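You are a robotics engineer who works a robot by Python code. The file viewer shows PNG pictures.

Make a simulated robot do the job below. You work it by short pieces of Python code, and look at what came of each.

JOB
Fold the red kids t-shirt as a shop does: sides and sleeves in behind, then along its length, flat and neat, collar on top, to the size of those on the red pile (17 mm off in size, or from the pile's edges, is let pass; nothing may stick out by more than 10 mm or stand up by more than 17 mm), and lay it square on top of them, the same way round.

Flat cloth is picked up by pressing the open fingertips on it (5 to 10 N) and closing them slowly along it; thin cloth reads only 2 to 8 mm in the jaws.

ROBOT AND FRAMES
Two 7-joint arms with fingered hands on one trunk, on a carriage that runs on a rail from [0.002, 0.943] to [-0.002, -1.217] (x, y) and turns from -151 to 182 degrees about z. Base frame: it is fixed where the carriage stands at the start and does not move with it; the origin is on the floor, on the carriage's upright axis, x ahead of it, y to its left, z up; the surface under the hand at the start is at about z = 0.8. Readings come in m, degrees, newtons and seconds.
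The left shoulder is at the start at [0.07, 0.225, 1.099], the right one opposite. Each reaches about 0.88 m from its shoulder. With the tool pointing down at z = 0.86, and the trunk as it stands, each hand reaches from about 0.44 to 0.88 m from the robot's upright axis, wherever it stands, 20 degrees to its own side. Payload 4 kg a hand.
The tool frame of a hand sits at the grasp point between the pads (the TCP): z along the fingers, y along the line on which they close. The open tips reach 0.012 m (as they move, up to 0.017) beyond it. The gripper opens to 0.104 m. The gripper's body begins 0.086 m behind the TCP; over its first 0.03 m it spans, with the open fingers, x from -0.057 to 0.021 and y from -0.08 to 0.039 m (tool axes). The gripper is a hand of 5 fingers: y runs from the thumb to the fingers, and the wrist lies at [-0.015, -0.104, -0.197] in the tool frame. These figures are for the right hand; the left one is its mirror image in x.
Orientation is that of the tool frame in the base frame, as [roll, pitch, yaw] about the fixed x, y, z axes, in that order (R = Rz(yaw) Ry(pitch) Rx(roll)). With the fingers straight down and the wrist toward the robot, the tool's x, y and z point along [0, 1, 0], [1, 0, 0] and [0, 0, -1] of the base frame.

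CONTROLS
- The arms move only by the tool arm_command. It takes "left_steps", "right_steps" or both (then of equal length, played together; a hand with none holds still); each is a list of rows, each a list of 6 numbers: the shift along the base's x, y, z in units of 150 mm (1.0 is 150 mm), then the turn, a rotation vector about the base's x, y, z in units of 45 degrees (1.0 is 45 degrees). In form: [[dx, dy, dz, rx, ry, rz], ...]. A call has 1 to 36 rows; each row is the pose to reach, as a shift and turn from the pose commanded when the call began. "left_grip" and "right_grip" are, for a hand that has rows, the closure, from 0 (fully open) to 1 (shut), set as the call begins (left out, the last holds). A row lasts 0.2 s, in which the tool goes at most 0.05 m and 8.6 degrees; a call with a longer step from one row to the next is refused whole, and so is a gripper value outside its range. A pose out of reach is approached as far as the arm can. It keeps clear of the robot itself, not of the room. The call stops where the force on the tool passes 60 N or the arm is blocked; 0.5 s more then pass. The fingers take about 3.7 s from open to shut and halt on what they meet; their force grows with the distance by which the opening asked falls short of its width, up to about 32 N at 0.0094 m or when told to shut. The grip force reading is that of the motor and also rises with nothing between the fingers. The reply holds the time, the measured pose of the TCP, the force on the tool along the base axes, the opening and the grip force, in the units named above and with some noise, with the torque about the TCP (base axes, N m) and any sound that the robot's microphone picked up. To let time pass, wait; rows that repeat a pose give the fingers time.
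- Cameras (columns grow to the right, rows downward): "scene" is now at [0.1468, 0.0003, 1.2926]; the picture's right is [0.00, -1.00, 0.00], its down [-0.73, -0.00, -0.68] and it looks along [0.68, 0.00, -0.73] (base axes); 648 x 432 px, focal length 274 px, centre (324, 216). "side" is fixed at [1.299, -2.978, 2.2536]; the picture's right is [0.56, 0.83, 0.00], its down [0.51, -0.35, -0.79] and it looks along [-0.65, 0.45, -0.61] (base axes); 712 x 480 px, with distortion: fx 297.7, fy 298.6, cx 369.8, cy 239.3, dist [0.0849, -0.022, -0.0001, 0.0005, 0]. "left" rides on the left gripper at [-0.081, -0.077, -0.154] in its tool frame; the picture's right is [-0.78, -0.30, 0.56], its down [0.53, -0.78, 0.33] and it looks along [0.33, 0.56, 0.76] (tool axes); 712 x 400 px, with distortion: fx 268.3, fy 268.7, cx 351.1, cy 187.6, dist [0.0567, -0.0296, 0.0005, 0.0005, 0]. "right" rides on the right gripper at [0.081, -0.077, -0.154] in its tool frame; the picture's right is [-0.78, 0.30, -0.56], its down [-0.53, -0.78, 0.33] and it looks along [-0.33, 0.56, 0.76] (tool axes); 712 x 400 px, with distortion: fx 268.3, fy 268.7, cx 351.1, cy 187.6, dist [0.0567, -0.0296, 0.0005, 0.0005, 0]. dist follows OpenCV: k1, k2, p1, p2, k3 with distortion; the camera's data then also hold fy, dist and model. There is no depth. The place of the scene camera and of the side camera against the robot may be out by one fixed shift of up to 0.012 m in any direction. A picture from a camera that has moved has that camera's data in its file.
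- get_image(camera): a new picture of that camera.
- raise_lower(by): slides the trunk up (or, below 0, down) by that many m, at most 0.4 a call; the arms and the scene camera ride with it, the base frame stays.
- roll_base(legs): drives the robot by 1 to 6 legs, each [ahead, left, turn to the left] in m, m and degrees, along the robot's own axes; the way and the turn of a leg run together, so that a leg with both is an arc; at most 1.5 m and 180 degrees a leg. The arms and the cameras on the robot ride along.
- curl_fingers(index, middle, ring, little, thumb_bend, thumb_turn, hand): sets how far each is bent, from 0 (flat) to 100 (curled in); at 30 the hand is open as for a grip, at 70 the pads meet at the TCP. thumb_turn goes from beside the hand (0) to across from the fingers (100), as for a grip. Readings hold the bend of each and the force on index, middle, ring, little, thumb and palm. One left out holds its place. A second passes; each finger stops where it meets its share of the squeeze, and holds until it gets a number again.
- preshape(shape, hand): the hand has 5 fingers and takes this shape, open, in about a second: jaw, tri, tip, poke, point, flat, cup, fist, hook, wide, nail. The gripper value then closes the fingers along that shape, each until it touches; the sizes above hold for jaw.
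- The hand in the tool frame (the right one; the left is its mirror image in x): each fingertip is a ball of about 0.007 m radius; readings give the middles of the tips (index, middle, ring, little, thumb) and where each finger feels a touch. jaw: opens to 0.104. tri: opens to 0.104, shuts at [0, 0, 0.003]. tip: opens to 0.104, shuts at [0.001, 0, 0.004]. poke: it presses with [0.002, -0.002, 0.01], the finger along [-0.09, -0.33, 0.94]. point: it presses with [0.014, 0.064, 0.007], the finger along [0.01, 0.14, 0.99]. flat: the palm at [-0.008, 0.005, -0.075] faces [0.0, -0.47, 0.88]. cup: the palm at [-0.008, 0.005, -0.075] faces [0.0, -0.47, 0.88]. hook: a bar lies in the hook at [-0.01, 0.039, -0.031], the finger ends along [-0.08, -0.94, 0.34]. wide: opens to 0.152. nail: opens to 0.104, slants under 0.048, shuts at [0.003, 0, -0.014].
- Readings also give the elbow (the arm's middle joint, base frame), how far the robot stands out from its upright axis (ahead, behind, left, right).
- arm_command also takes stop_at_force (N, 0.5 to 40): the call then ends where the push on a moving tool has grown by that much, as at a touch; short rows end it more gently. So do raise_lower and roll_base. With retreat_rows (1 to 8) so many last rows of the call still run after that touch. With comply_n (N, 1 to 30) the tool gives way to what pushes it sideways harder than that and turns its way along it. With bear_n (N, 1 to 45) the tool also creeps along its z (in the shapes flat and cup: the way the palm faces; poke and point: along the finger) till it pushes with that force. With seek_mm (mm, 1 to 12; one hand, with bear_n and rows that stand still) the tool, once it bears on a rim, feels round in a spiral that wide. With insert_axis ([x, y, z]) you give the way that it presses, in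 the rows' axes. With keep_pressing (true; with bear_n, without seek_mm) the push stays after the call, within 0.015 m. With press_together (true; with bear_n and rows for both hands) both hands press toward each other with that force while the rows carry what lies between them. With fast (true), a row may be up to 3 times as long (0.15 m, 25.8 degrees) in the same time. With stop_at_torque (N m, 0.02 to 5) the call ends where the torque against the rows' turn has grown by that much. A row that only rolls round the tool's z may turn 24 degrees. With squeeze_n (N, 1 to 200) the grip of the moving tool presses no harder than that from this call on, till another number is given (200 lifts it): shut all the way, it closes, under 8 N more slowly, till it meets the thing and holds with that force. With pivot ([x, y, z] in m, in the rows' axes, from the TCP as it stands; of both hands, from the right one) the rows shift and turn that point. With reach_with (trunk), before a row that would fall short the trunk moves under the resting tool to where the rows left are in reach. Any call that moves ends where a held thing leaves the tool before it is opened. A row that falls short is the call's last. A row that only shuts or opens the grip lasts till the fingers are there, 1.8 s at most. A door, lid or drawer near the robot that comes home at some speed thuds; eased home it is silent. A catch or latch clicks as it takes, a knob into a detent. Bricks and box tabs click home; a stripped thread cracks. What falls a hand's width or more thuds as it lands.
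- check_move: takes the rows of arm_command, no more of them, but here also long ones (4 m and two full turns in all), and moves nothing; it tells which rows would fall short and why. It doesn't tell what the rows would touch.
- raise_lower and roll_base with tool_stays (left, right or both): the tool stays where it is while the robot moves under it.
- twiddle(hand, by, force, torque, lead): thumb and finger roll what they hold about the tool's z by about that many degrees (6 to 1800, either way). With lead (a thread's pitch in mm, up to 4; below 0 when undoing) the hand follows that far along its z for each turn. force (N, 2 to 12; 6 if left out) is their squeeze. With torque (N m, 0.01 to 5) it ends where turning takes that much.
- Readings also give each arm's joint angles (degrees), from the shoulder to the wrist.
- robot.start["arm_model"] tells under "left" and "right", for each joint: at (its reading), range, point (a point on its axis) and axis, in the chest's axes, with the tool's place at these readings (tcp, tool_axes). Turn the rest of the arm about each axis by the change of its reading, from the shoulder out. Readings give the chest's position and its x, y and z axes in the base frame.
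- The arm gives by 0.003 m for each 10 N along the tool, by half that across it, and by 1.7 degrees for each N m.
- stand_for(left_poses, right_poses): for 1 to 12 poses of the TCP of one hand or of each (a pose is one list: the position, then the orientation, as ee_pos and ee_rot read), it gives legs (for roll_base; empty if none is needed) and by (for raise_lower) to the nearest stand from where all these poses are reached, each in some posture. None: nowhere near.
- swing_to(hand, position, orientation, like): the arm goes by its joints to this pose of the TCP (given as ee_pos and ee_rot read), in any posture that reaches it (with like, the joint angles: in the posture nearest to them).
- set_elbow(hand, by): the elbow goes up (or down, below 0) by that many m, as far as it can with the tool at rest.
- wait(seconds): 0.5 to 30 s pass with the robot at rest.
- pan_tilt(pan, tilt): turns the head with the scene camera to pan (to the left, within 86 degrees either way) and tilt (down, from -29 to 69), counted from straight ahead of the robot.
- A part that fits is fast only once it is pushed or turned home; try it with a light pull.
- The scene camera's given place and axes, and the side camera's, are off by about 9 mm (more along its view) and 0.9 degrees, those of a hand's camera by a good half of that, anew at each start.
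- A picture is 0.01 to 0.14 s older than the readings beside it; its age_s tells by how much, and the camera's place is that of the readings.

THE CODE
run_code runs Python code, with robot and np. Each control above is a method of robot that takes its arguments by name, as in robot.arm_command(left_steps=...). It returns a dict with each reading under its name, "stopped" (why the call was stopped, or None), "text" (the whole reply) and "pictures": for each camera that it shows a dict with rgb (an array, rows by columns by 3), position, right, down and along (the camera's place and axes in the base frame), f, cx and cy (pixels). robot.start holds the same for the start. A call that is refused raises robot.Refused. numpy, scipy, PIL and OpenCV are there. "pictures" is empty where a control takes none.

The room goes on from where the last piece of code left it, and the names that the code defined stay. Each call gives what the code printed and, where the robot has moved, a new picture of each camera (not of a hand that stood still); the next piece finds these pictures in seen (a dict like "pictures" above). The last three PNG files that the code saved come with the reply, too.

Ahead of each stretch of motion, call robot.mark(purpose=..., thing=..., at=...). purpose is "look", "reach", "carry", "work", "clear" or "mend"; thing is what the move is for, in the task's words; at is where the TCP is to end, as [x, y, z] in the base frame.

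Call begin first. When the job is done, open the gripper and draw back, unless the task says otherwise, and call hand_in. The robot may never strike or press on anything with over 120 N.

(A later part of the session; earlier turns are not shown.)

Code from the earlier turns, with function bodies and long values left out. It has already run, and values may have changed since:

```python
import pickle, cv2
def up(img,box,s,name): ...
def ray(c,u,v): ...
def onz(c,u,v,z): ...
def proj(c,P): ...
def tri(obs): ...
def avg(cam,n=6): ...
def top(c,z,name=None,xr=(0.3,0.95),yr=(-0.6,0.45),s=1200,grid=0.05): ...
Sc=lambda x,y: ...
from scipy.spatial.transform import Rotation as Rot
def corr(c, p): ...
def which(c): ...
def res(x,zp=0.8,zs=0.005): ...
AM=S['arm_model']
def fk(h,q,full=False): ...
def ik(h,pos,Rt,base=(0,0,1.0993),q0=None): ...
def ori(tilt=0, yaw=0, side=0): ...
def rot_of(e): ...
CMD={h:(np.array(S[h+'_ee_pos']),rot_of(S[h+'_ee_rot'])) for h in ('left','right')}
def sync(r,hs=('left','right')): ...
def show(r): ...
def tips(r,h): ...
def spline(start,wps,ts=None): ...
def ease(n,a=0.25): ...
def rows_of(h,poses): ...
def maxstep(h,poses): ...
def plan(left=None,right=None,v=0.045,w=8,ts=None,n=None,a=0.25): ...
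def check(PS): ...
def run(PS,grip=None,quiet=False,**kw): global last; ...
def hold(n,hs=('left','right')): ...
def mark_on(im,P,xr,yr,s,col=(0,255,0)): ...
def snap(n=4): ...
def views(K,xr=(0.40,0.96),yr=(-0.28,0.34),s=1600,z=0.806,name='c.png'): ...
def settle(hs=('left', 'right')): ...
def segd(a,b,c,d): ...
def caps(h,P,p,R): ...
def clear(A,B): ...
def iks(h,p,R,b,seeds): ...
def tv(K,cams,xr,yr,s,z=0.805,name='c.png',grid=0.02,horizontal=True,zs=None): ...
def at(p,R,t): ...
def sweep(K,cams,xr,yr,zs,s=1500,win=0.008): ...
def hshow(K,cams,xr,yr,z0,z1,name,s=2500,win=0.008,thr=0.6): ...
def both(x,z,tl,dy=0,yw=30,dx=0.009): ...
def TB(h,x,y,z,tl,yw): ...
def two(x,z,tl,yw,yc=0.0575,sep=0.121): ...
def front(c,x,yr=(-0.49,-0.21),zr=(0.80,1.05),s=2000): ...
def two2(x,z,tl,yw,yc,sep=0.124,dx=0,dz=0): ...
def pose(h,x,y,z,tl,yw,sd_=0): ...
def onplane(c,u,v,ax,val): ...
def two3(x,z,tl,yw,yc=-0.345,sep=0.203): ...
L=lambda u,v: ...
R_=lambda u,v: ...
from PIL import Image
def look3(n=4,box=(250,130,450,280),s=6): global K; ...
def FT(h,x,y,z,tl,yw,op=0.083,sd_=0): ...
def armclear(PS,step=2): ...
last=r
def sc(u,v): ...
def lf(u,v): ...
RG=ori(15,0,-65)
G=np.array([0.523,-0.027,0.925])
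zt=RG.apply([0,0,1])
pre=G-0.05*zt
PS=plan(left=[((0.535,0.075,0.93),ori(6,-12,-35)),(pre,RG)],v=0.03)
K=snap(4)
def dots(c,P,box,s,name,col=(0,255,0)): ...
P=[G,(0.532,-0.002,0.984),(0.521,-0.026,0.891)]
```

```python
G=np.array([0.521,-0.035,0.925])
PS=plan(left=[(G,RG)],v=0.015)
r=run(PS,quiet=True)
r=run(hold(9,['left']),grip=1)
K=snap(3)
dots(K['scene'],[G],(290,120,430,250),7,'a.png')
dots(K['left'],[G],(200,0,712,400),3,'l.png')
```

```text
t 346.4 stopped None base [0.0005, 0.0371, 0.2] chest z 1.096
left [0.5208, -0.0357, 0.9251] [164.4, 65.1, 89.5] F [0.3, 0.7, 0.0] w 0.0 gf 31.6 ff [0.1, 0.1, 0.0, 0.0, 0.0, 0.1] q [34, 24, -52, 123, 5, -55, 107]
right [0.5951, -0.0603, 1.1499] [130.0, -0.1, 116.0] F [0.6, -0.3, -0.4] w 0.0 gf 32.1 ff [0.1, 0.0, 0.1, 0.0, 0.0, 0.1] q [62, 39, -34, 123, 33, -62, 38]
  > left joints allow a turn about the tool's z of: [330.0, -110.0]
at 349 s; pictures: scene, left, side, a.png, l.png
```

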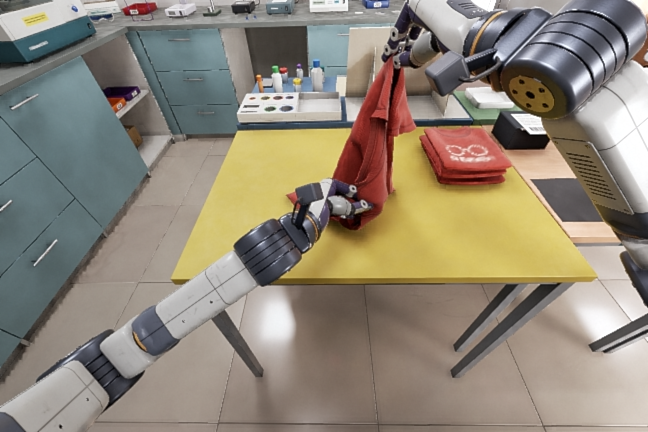

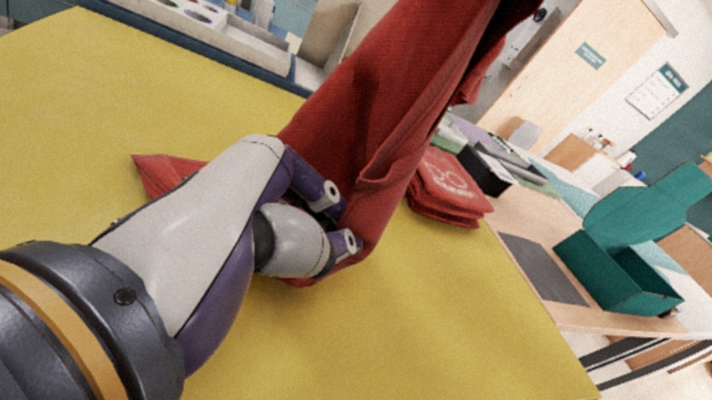

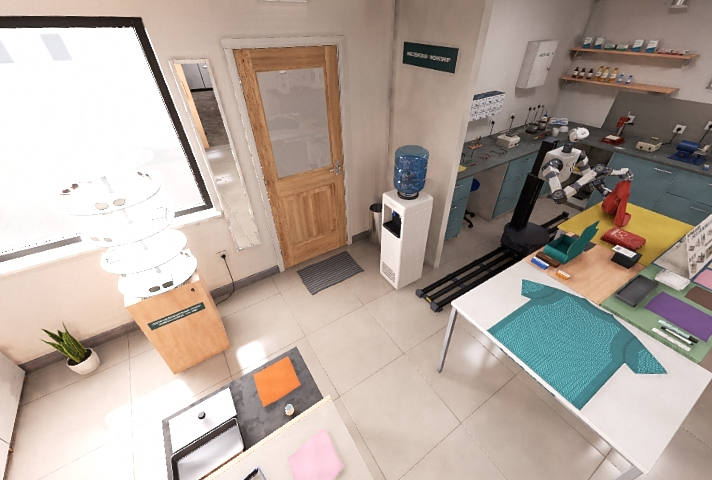

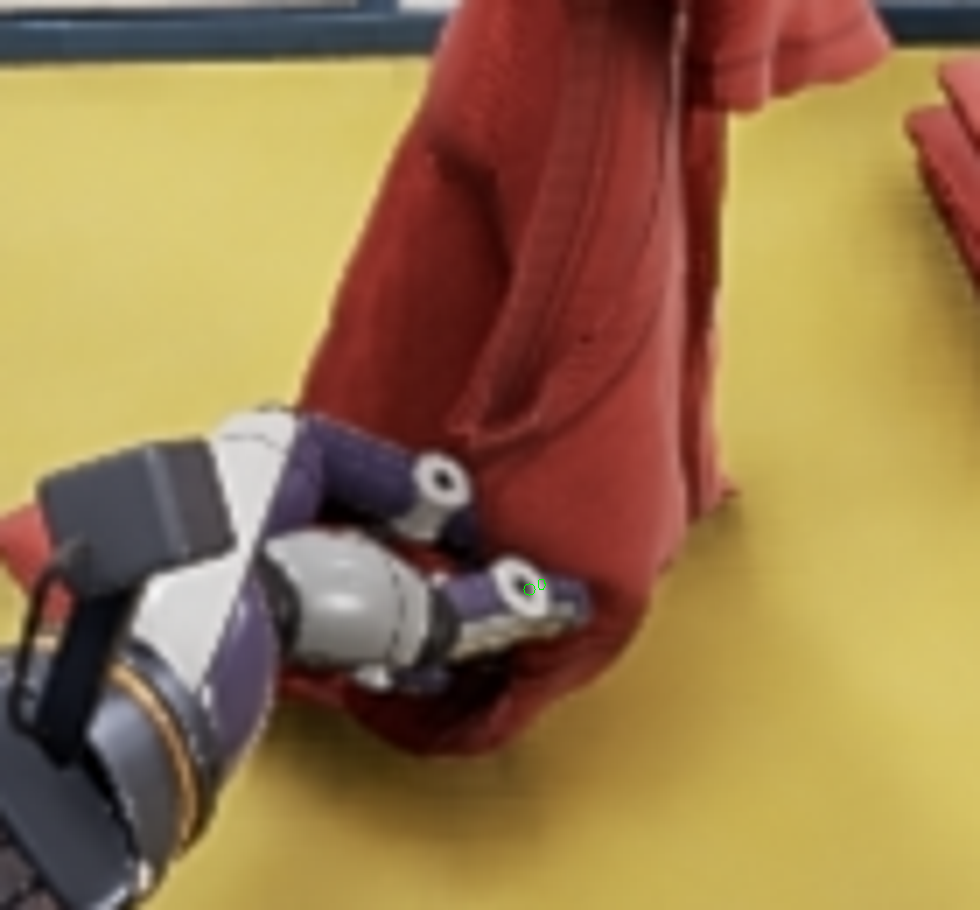

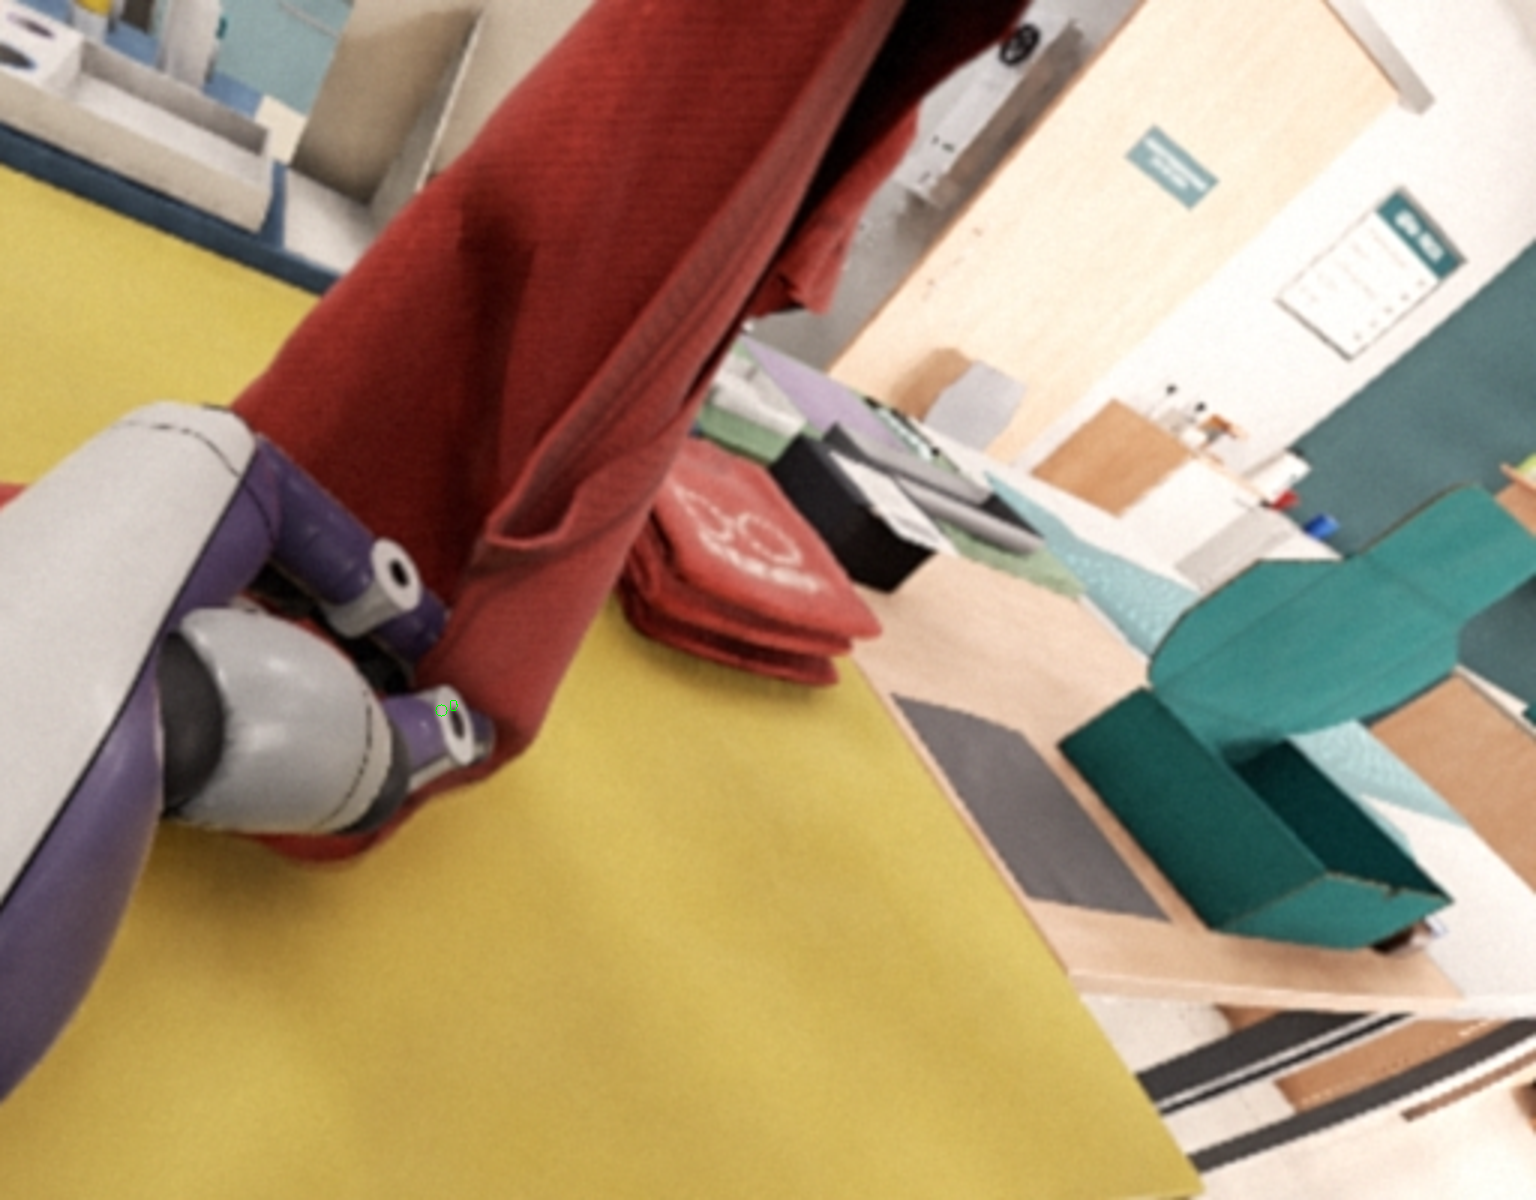

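```python
from scipy.spatial.transform import Slerp
pr0=CMD['right'][0].copy();pl0=CMD['left'][0].copy()
d0=pl0-pr0;print(np.linalg.norm(d0))
pr1=np.array([0.68,-0.095,1.245]);d1=np.array([0,0.238,0.006])
def sl(a,b,s):
    la,lb=np.linalg.norm(a),np.linalg.norm(b);ua,ub=a/la,b/lb;om=np.arccos(ua@ub)
    return (np.sin((1-s)*om)*ua+np.sin(s*om)*ub)/np.sin(om)*(la+(lb-la)*s)
SR=Slerp([0,1],Rot.concatenate([CMD['right'][1],ori(55,10,0)]));SL=Slerp([0,1],Rot.concatenate([CMD['left'][1],ori(55,-10,0)]))
ss=ease(16,0.3)
PS={'right':[(pr0+(pr1-pr0)*s,SR(s)) for s in np.clip(ss,0,1)],'left':[(pr0+(pr1-pr0)*s+sl(d0,d1,s),SL(s)) for s in np.clip(ss,0,1)]}
print(maxstep('left',PS['left']),armclear(PS));check(PS)
```

```text
0.23817220660690017
(np.float64(0.037712339184235485), np.float64(5.911919428825574)) [np.float64(0.125), np.float64(0.129), np.float64(0.133), np.float64(0.132), np.float64(0.126), np.float64(0.115), np.float64(0.1), np.float64(0.09), np.float64(0.088)]
16 rows: every row is in reach
left fingertips at the last pose, as now bent (base frame): [[0.684, 0.134, 1.251], [0.69, 0.15, 1.253], [0.685, 0.17, 1.251], [0.678, 0.186, 1.259], [0.681, 0.146, 1.248]]
right fingertips at the last pose, as now bent (base frame): [[0.683, -0.088, 1.244], [0.686, -0.106, 1.243], [0.685, -0.123, 1.245], [0.679, -0.139, 1.253], [0.679, -0.097, 1.237]]
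at 353 s; pictures: scene, side
```

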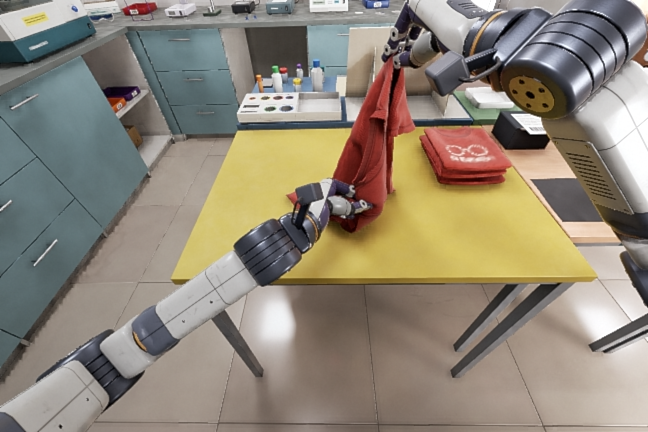

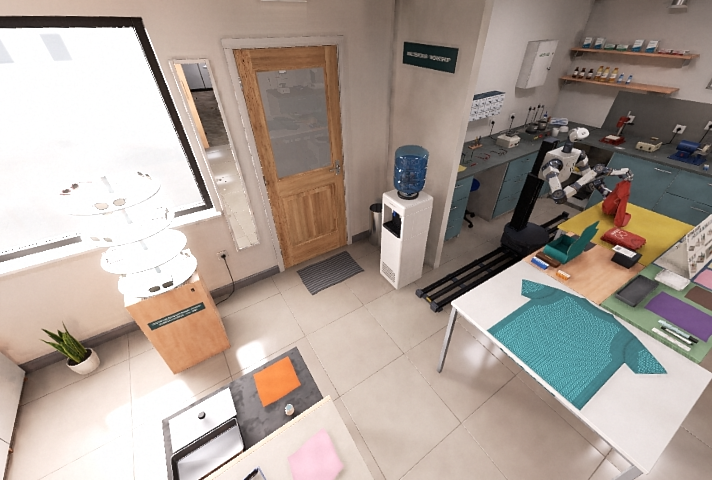

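```python
robot.mark(purpose="mend",thing="red t-shirt, hung by both shoulders",at=[0.68,0.143,1.25])
r=run(PS)
K=snap(2)
up(K['scene']['rgb'],(180,0,480,240),4,'a.png')
S=avg('side',4)
up(S['rgb'],(570,130,690,260),8,'b.png')
```

```text
t 356.6 stopped None base [0.0005, 0.0371, 0.2] chest z 1.0978
left [0.6803, 0.1418, 1.2506] [124.9, -0.1, 79.8] F [0.3, -0.3, -0.5] w 0.0 gf 32.1 ff [0.0, 0.0, 0.1, 0.1, 0.0, 0.1] q [87, 34, -54, 104, 22, -65, 53]
right [0.6803, -0.0951, 1.2445] [125.2, 0.0, 100.1] F [0.7, 0.3, 0.0] w 0.0 gf 32.1 ff [0.0, 0.0, 0.0, 0.0, 0.1, 0.0] q [75, 29, -36, 105, 20, -68, 38]
  > left joints allow a turn about the tool's z of: [200.0, -80.0]
  > right joints allow a turn about the tool's z of: [110.0, -200.0]
at 359 s; pictures: scene, right, left, side, a.png, b.png
```

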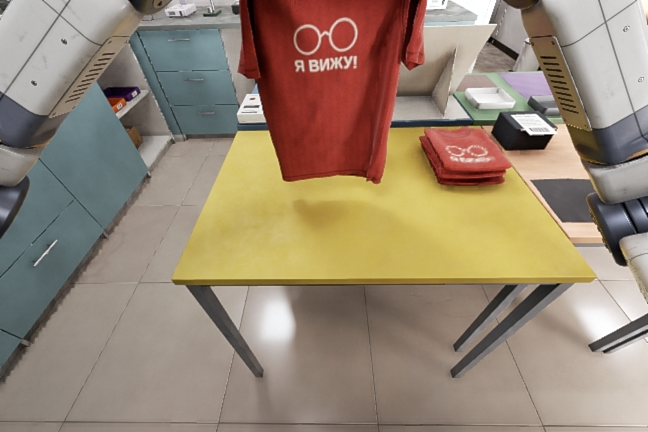

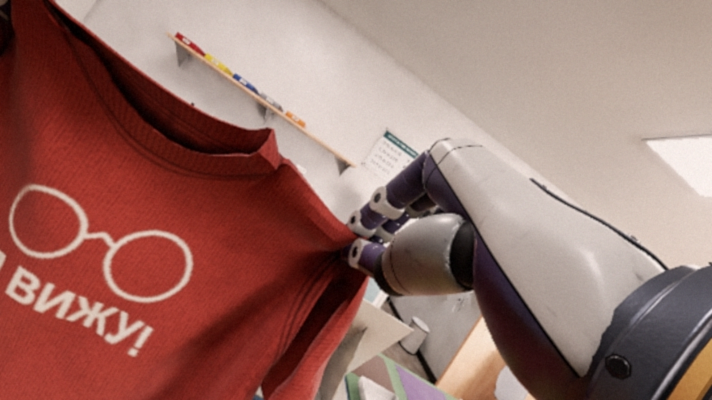

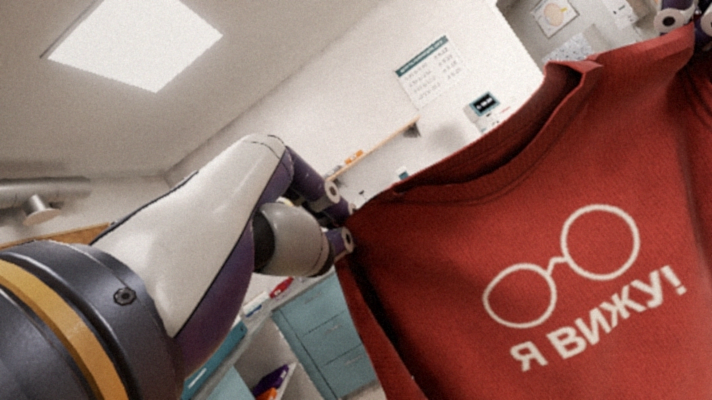

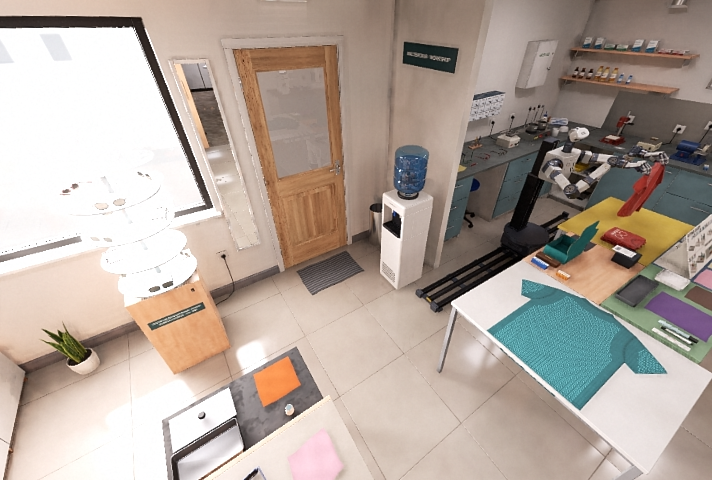

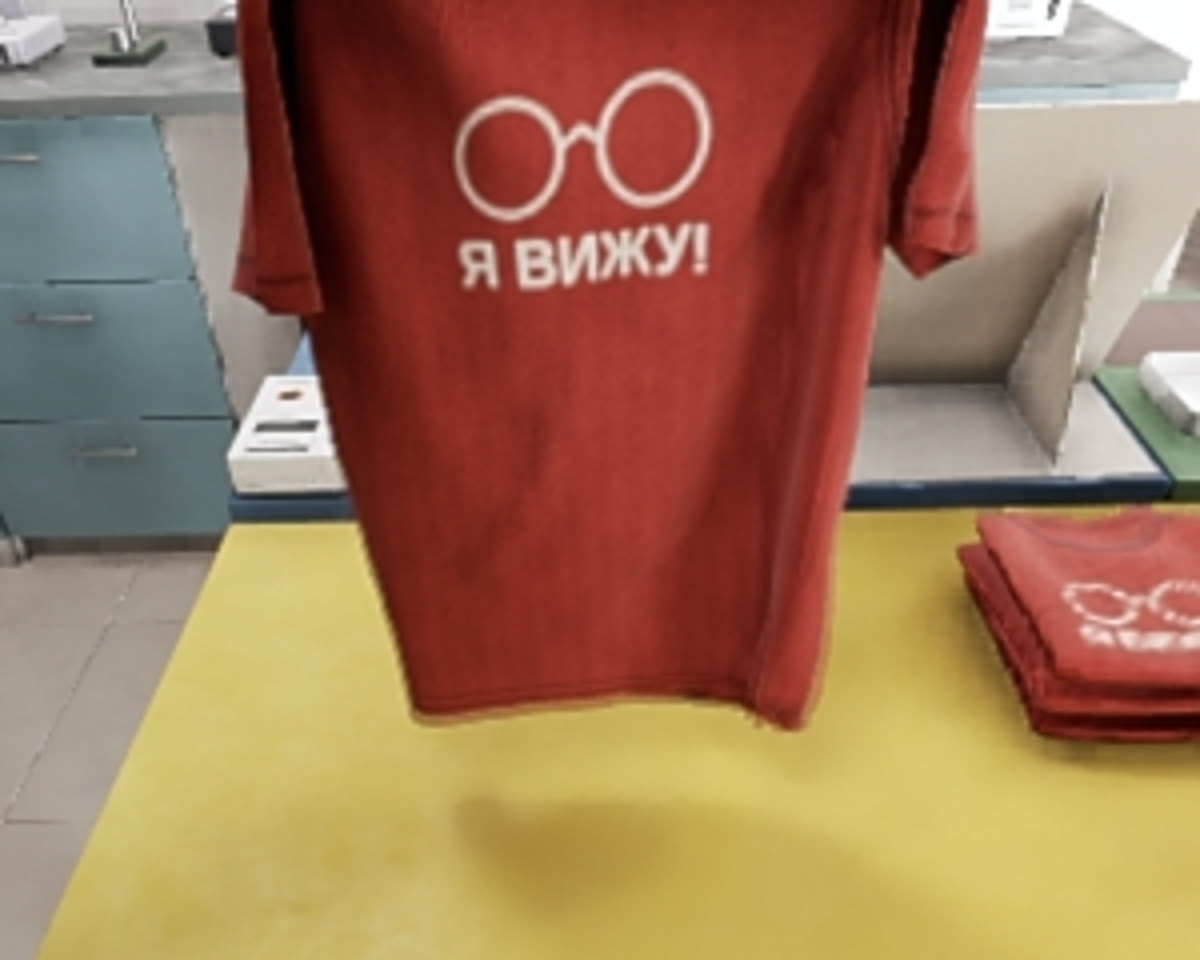

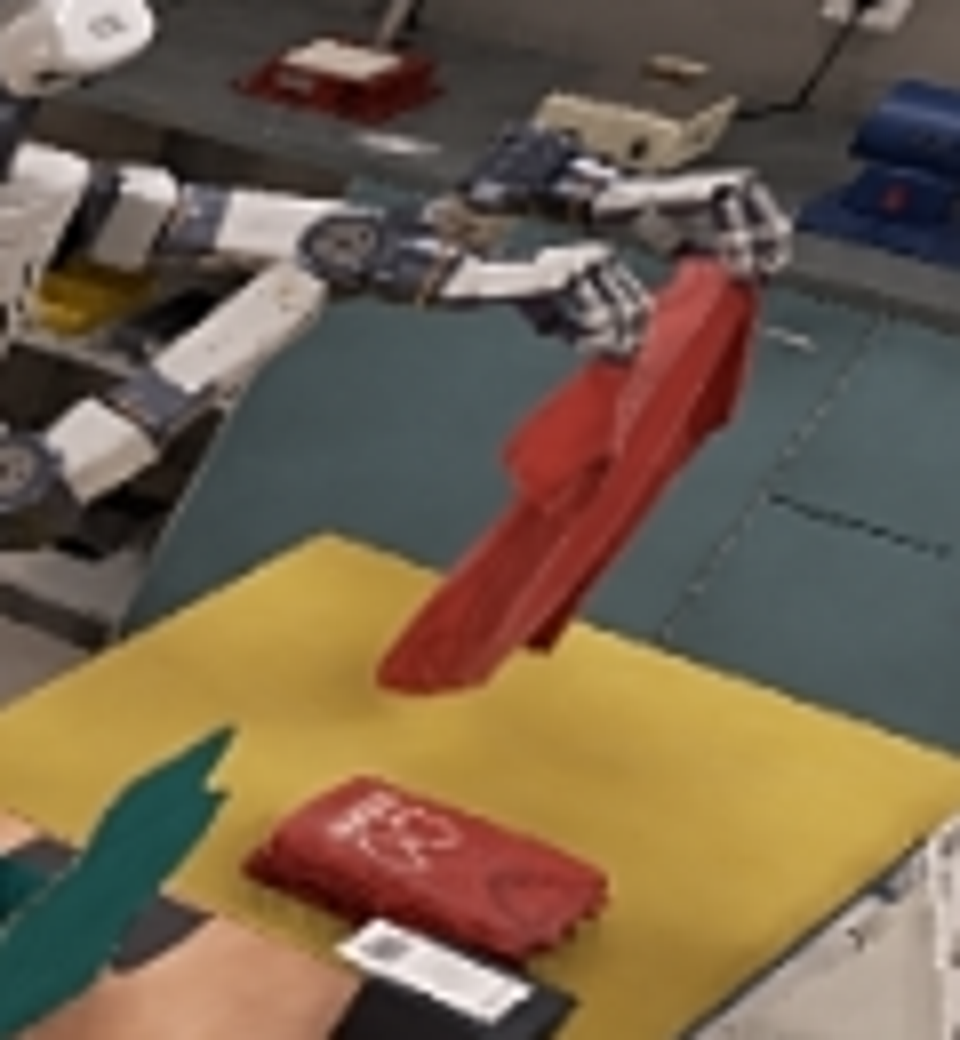

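```python
K=snap(4)
up(K['scene']['rgb'],(230,0,440,200),6,'a.png')
S=avg('side',8)
up(S['rgb'],(600,150,680,230),12,'b.png')
print(last['trunk travel left (down, up)'])
for h in ('left','right'): print(h,np.array(AM[h]['range']).round().tolist())
for cz in (1.098,1.20,1.30):
  for (x,z,tl,yw) in [(0.86,1.23,55,10),(0.86,1.23,40,20),(0.86,1.23,25,25),(0.86,1.23,10,25),(0.80,1.10,20,20),(0.65,0.95,20,15),(0.47,0.83,15,10),(0.46,0.82,10,10)]:
    q,e,P=ik('right',(x,-0.095,z),ori(tl,yw,0),(0.037,0,cz),last['right_joint angles'])
    print(cz,x,z,tl,yw,round(e,1),q.round())
```

```text
[-0.591, 0.349]
left [[-66.0, 170.0], [-23.0, 147.0], [-147.0, 147.0], [2.0, 144.0], [-164.0, 164.0], [-115.0, 115.0], [-172.0, 172.0]]
right [[-66.0, 170.0], [-23.0, 147.0], [-147.0, 147.0], [2.0, 144.0], [-164.0, 164.0], [-115.0, 115.0], [-172.0, 172.0]]
1.098 0.86 1.23 55 10 0.0 [ 85.  15. -41.  58.  23. -37.  26.]
1.098 0.86 1.23 40 20 0.0 [ 94.   8. -29.  37.  46. -49.  -8.]
1.098 0.86 1.23 25 25 22.9 [109.   1. -26.   7.  50. -56. -24.]
1.098 0.86 1.23 10 25 63.5 [112.   1. -59.   7.  75. -64. -18.]
1.098 0.8 1.1 20 20 0.0 [ 83.  15. -35.  57.  44. -69.   4.]
1.098 0.65 0.95 20 15 0.0 [ 56.  35. -45. 107.  34. -72.  36.]
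1.098 0.47 0.83 15 10 0.0 [ 34.  47. -53. 137.  13. -82.  58.]
1.098 0.46 0.82 10 10 0.0 [ 35.  46. -54. 136.  18. -85.  58.]
1.2 0.86 1.23 55 10 0.0 [ 73.  18. -41.  65.  13. -32.  34.]
1.2 0.86 1.23 40 20 0.0 [ 81.  14. -36.  52.  46. -44.  -0.]
1.2 0.86 1.23 25 25 0.0 [ 95.   4. -23.  21.  47. -56. -22.]
1.2 0.86 1.23 10 25 34.4 [104.  -0. -29.   7.  47. -62. -22.]
1.2 0.8 1.1 20 20 0.0 [ 72.  18. -39.  64.  43. -61.   7.]
1.2 0.65 0.95 20 15 0.0 [ 46.  36. -49. 104.  25. -60.  39.]
1.2 0.47 0.83 15 10 0.0 [ 22.  46. -57. 127.  -1. -67.  61.]
1.2 0.46 0.82 10 10 0.0 [ 24.  45. -58. 127.   4. -70.  60.]
1.3 0.86 1.23 55 10 0.0 [ 61.  16. -38.  65.   1. -25.  39.]
1.3 0.86 1.23 40 20 0.0 [ 71.  18. -42.  56.  45. -34.   4.]
1.3 0.86 1.23 25 25 0.0 [ 80.   9. -30.  37.  49. -52. -17.]
1.3 0.86 1.23 10 25 16.3 [ 96.   0. -39.   7.  57. -56. -24.]
1.3 0.8 1.1 20 20 0.0 [ 63.  20. -43.  64.  42. -51.   8.]
1.3 0.65 0.95 20 15 0.0 [ 38.  34. -51.  96.  15. -48.  42.]
1.3 0.47 0.83 15 10 0.0 [ 13.  40. -56. 112. -13. -54.  64.]
1.3 0.46 0.82 10 10 0.0 [ 15.  41. -58. 112.  -7. -56.  62.]
at 359 s; pictures: a.png, b.png
```

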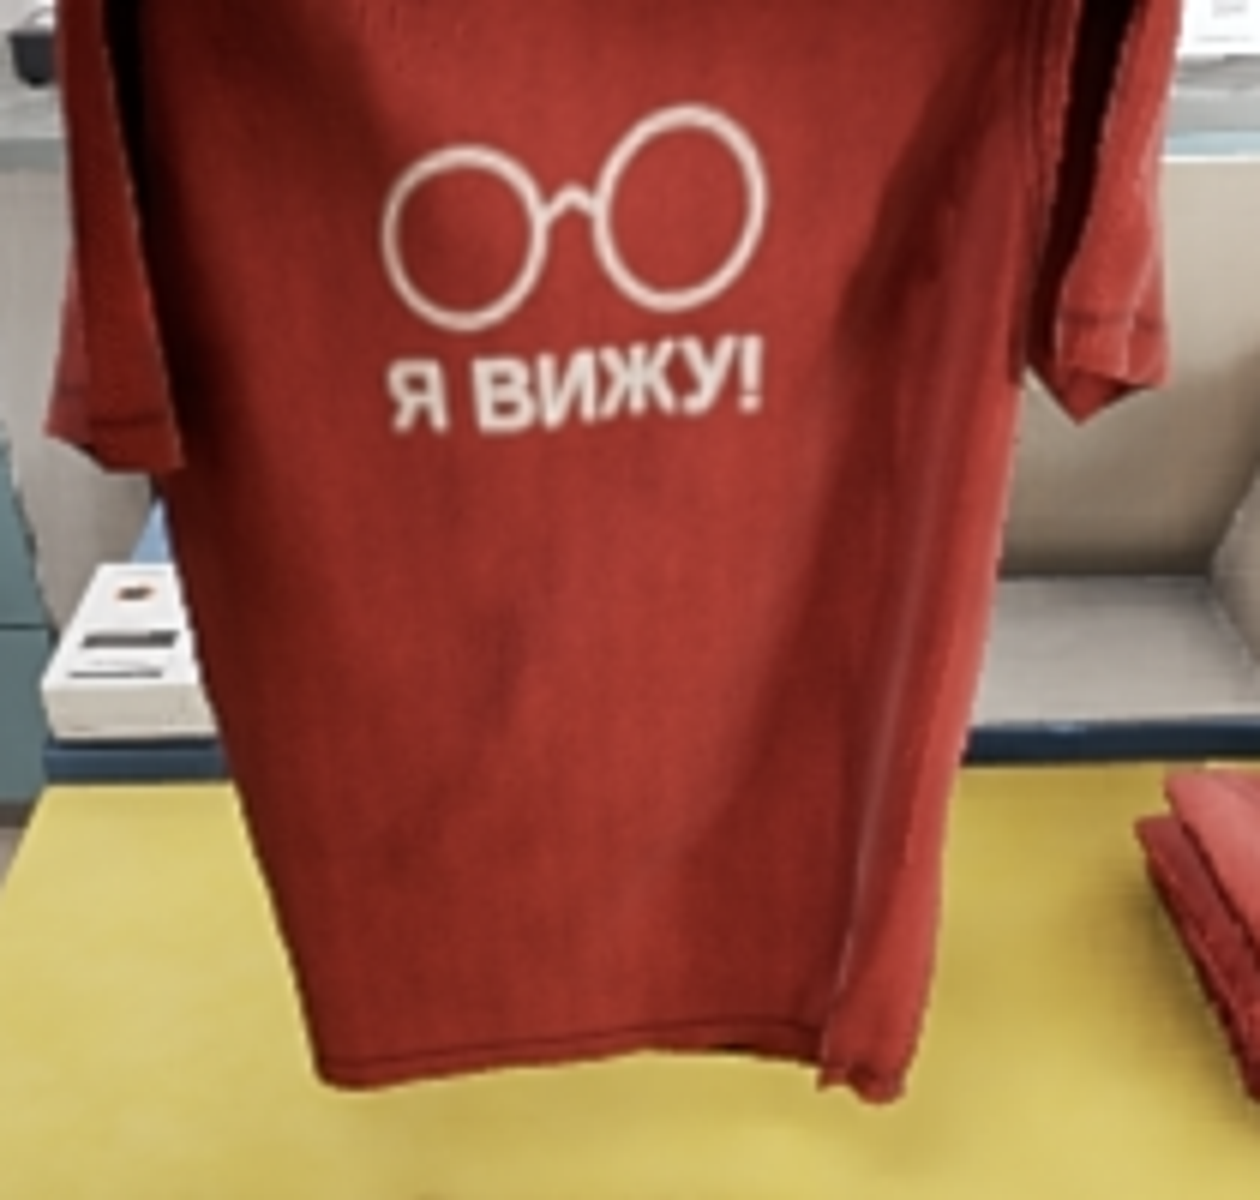

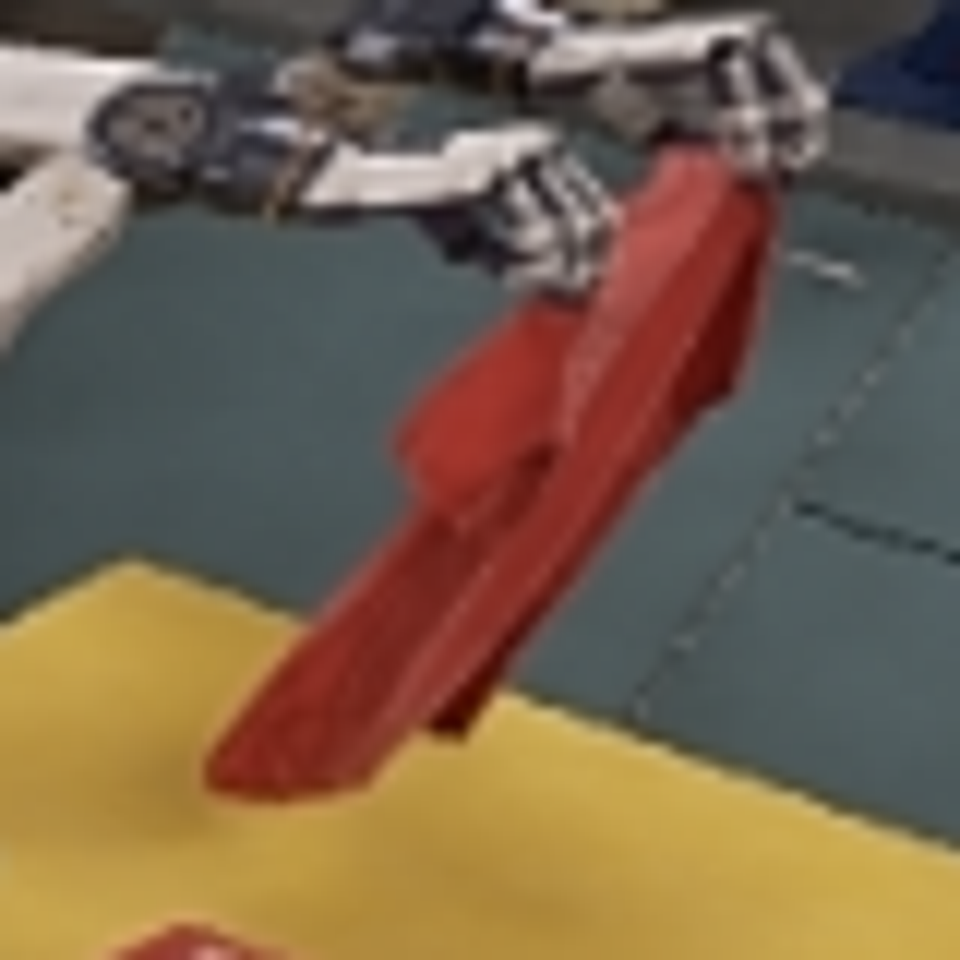

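```python
robot.mark(purpose="mend",thing="red t-shirt, laid out face down",at=[0.46,0.04,0.825])
PS=plan(right=[pose('right',0.85,-0.135,1.225,40,26)],left=[pose('left',0.85,0.111,1.243,44,6)],n=14,a=0.5)
print(armclear(PS));check(PS)
r=run(PS)
K=snap(2)
up(K['scene']['rgb'],(230,0,440,200),6,'a.png')
S=avg('side',4)
up(S['rgb'],(610,160,700,250),11,'b.png')
```

```text
[np.float64(0.089), np.float64(0.093), np.float64(0.1), np.float64(0.109), np.float64(0.118), np.float64(0.125), np.float64(0.128), np.float64(0.129)]
14 rows: every row is in reach
left fingertips at the last pose, as now bent (base frame): [[0.854, 0.103, 1.242], [0.862, 0.12, 1.244], [0.848, 0.138, 1.242], [0.847, 0.154, 1.252], [0.85, 0.114, 1.242]]
right fingertips at the last pose, as now bent (base frame): [[0.851, -0.127, 1.223], [0.858, -0.144, 1.222], [0.862, -0.161, 1.225], [0.863, -0.177, 1.235], [0.847, -0.137, 1.218]]
t 362.7 stopped None base [0.0005, 0.0371, 0.2] chest z 1.096
left [0.85, 0.1103, 1.2427] [135.6, -0.1, 83.7] F [0.2, -1.3, -0.6] w 0.0 gf 31.8 ff [0.0, 0.1, 0.1, 0.0, 0.0, 0.0] q [98, 9, -58, 48, 31, -48, 35]
right [0.85, -0.1357, 1.2246] [140.1, 0.0, 115.8] F [1.0, 0.7, 0.0] w 0.0 gf 32.5 ff [0.1, 0.0, 0.0, 0.1, 0.0, 0.0] q [95, 15, -35, 37, 64, -50, -18]
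  > left joints allow a turn about the tool's z of: [40.0, -50.0]
  > right joints allow a turn about the tool's z of: [80.0, -10.0]
at 363 s; pictures: scene, right, left, side, a.png, b.png
```

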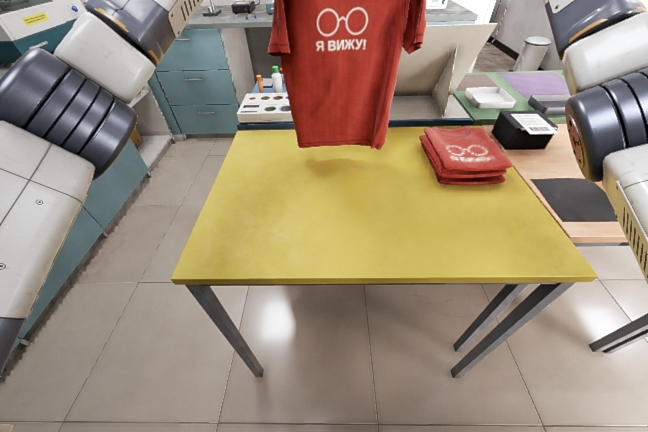

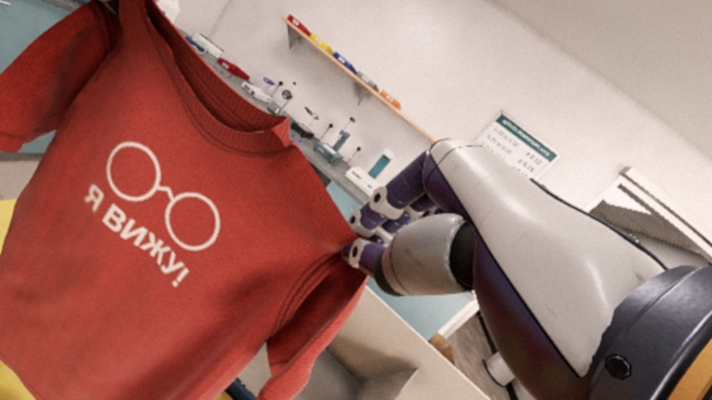

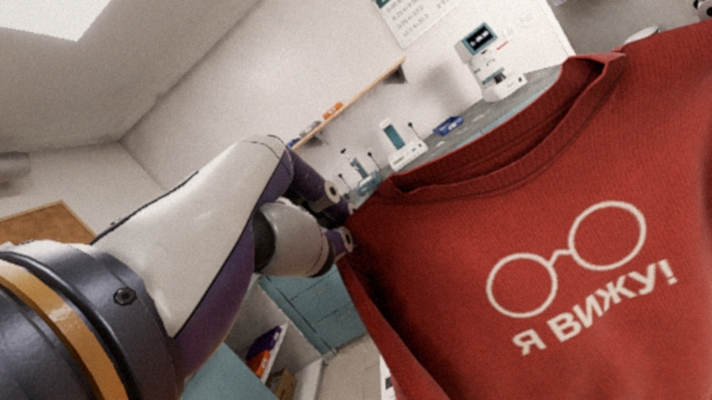

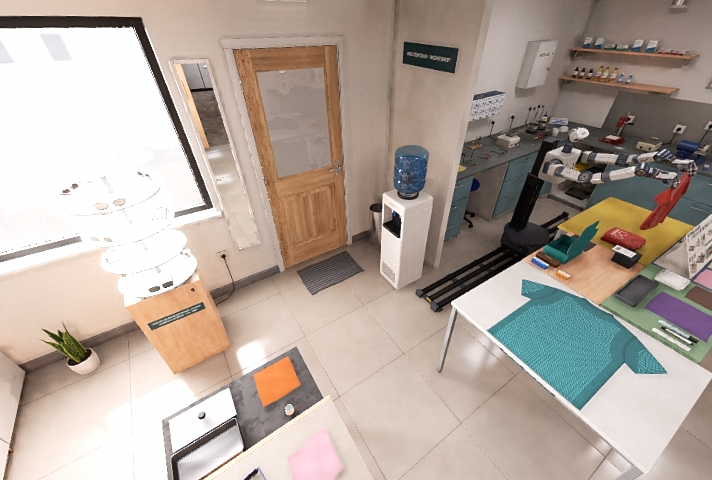

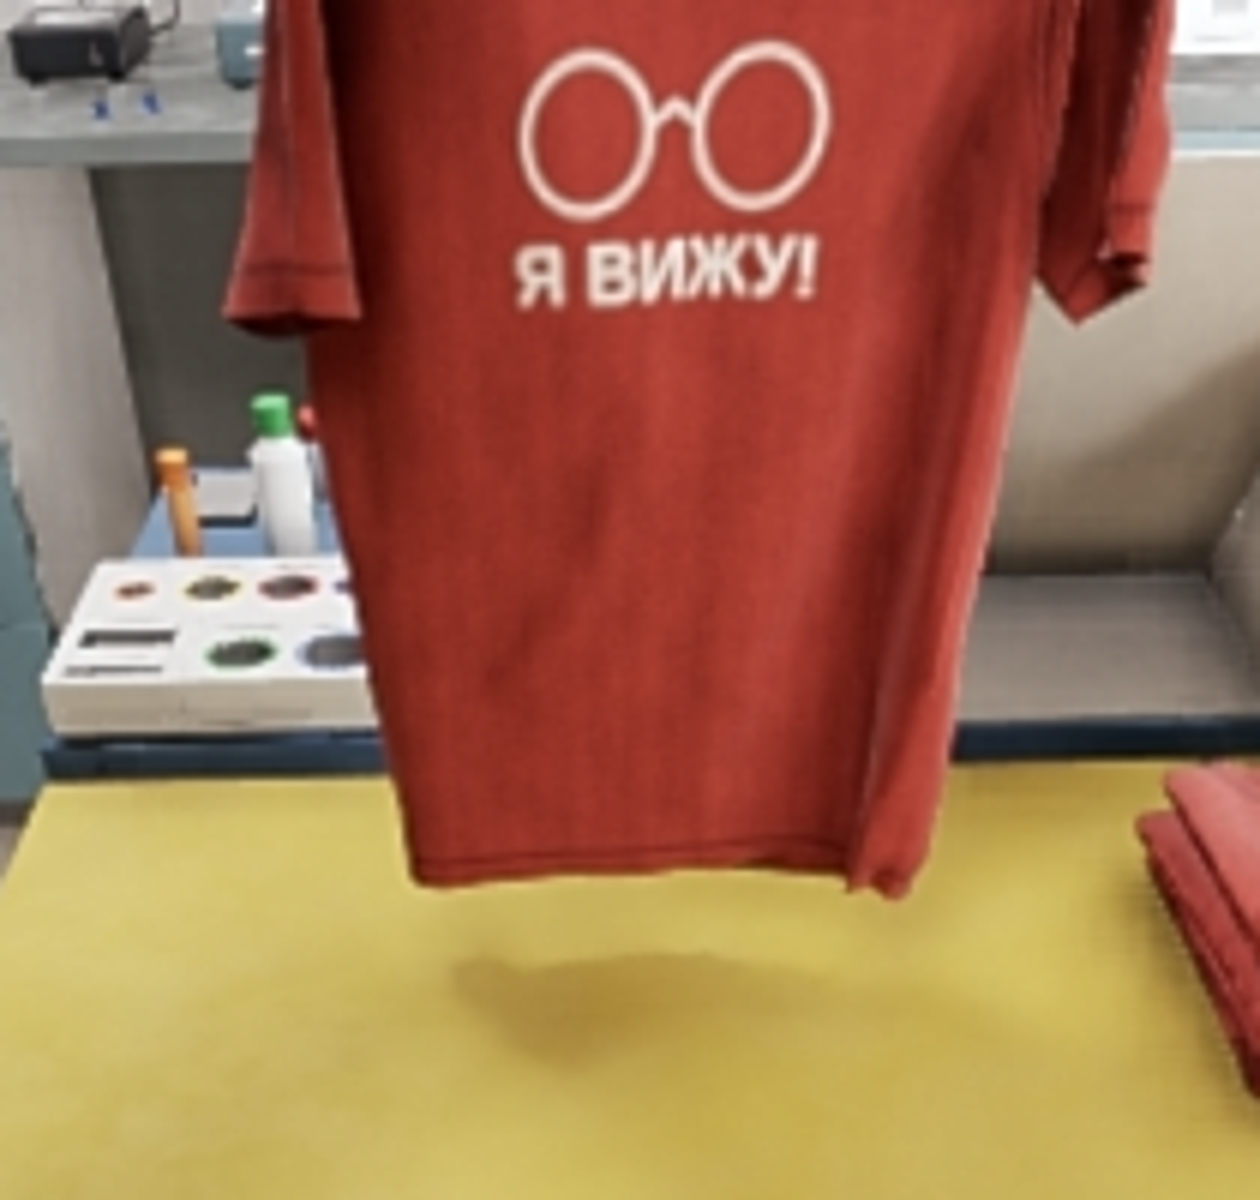

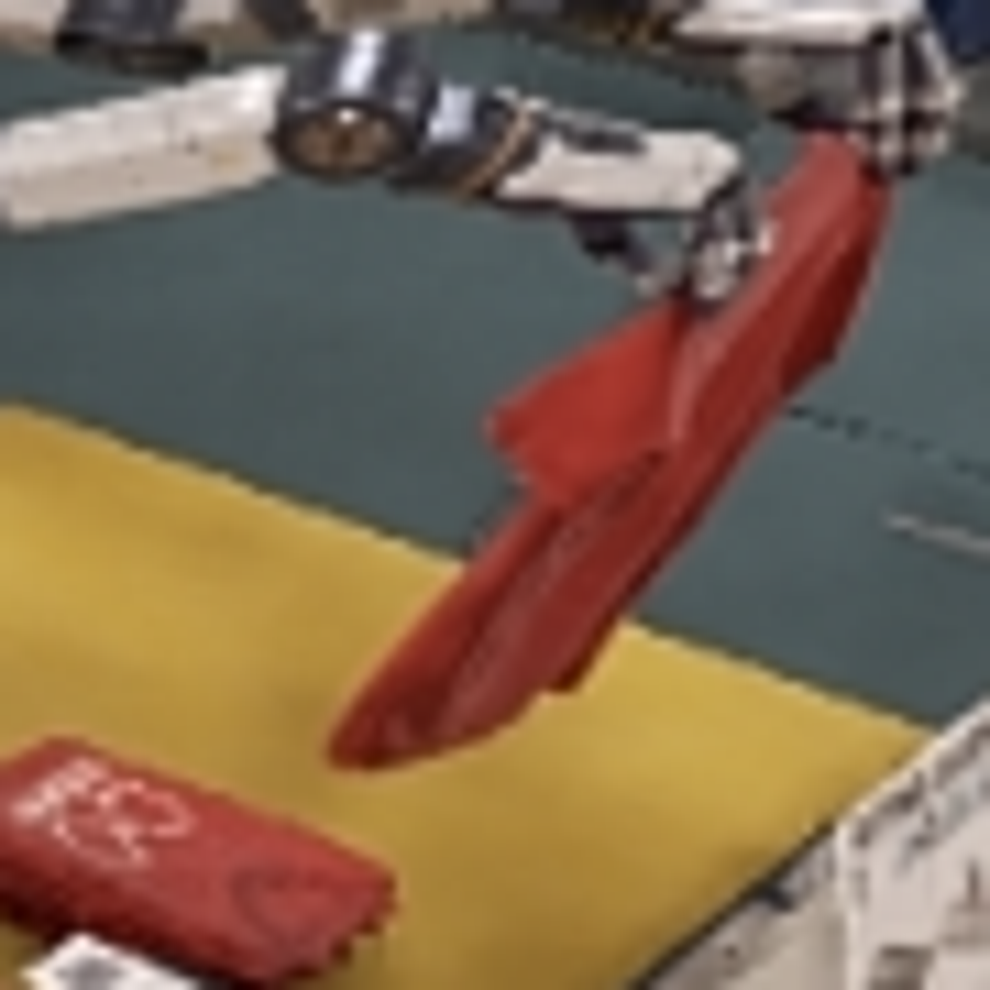

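```python
def SH(x,yc,z,tl,a,ywr=22,ywl=0,sep=0.243):
    # a: cloth slope from vertical (deg); the left hold is 18 mm nearer the collar than the right
    d=0.018*np.array([-np.sin(np.radians(a)),0,np.cos(np.radians(a))])
    pr=np.array([x,yc-0.135,z]);pl=pr+[0,sep,0]+d
    return pose('left',*pl,tl,ywl),pose('right',*pr,tl,ywr)
Wp=[SH(0.848,0.004,1.19,39,0,26,4),SH(0.825,0.03,1.155,36,8,25,4),SH(0.785,0.06,1.115,32,18,24,5)]
PS=plan(left=[w[0] for w in Wp],right=[w[1] for w in Wp],v=0.022)
check(PS)
r=run(PS)
K=snap(2)
up(K['scene']['rgb'],(230,0,440,200),6,'a.png')
S=avg('side',4)
up(S['rgb'],(610,160,700,250),11,'b.png')
```

```text
10 rows: every row is in reach
left fingertips at the last pose, as now bent (base frame): [[0.783, 0.16, 1.13], [0.792, 0.177, 1.131], [0.777, 0.195, 1.133], [0.778, 0.211, 1.143], [0.779, 0.171, 1.131]]
right fingertips at the last pose, as now bent (base frame): [[0.786, -0.068, 1.113], [0.792, -0.084, 1.112], [0.796, -0.101, 1.115], [0.798, -0.117, 1.126], [0.782, -0.078, 1.109]]
t 365.8 stopped None base [0.0005, 0.0371, 0.2] chest z 1.0963
left [0.7798, 0.1672, 1.1321] [147.6, -0.1, 84.8] F [0.5, -1.1, -0.6] w 0.0 gf 32.5 ff [0.0, 0.0, 0.1, 0.0, 0.0, 0.0] q [87, 26, -59, 77, 35, -64, 41]
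right [0.7854, -0.076, 1.1149] [147.9, -0.3, 114.0] F [1.0, 0.1, 0.3] w 0.0 gf 31.9 ff [0.0, 0.0, 0.1, 0.1, 0.0, 0.0] q [79, 23, -43, 71, 50, -57, 11]
  > left joints allow a turn about the tool's z of: [90.0, -100.0]
  > right joints allow a turn about the tool's z of: [110.0, -60.0]
at 368 s; pictures: scene, right, left, side, a.png, b.png
```

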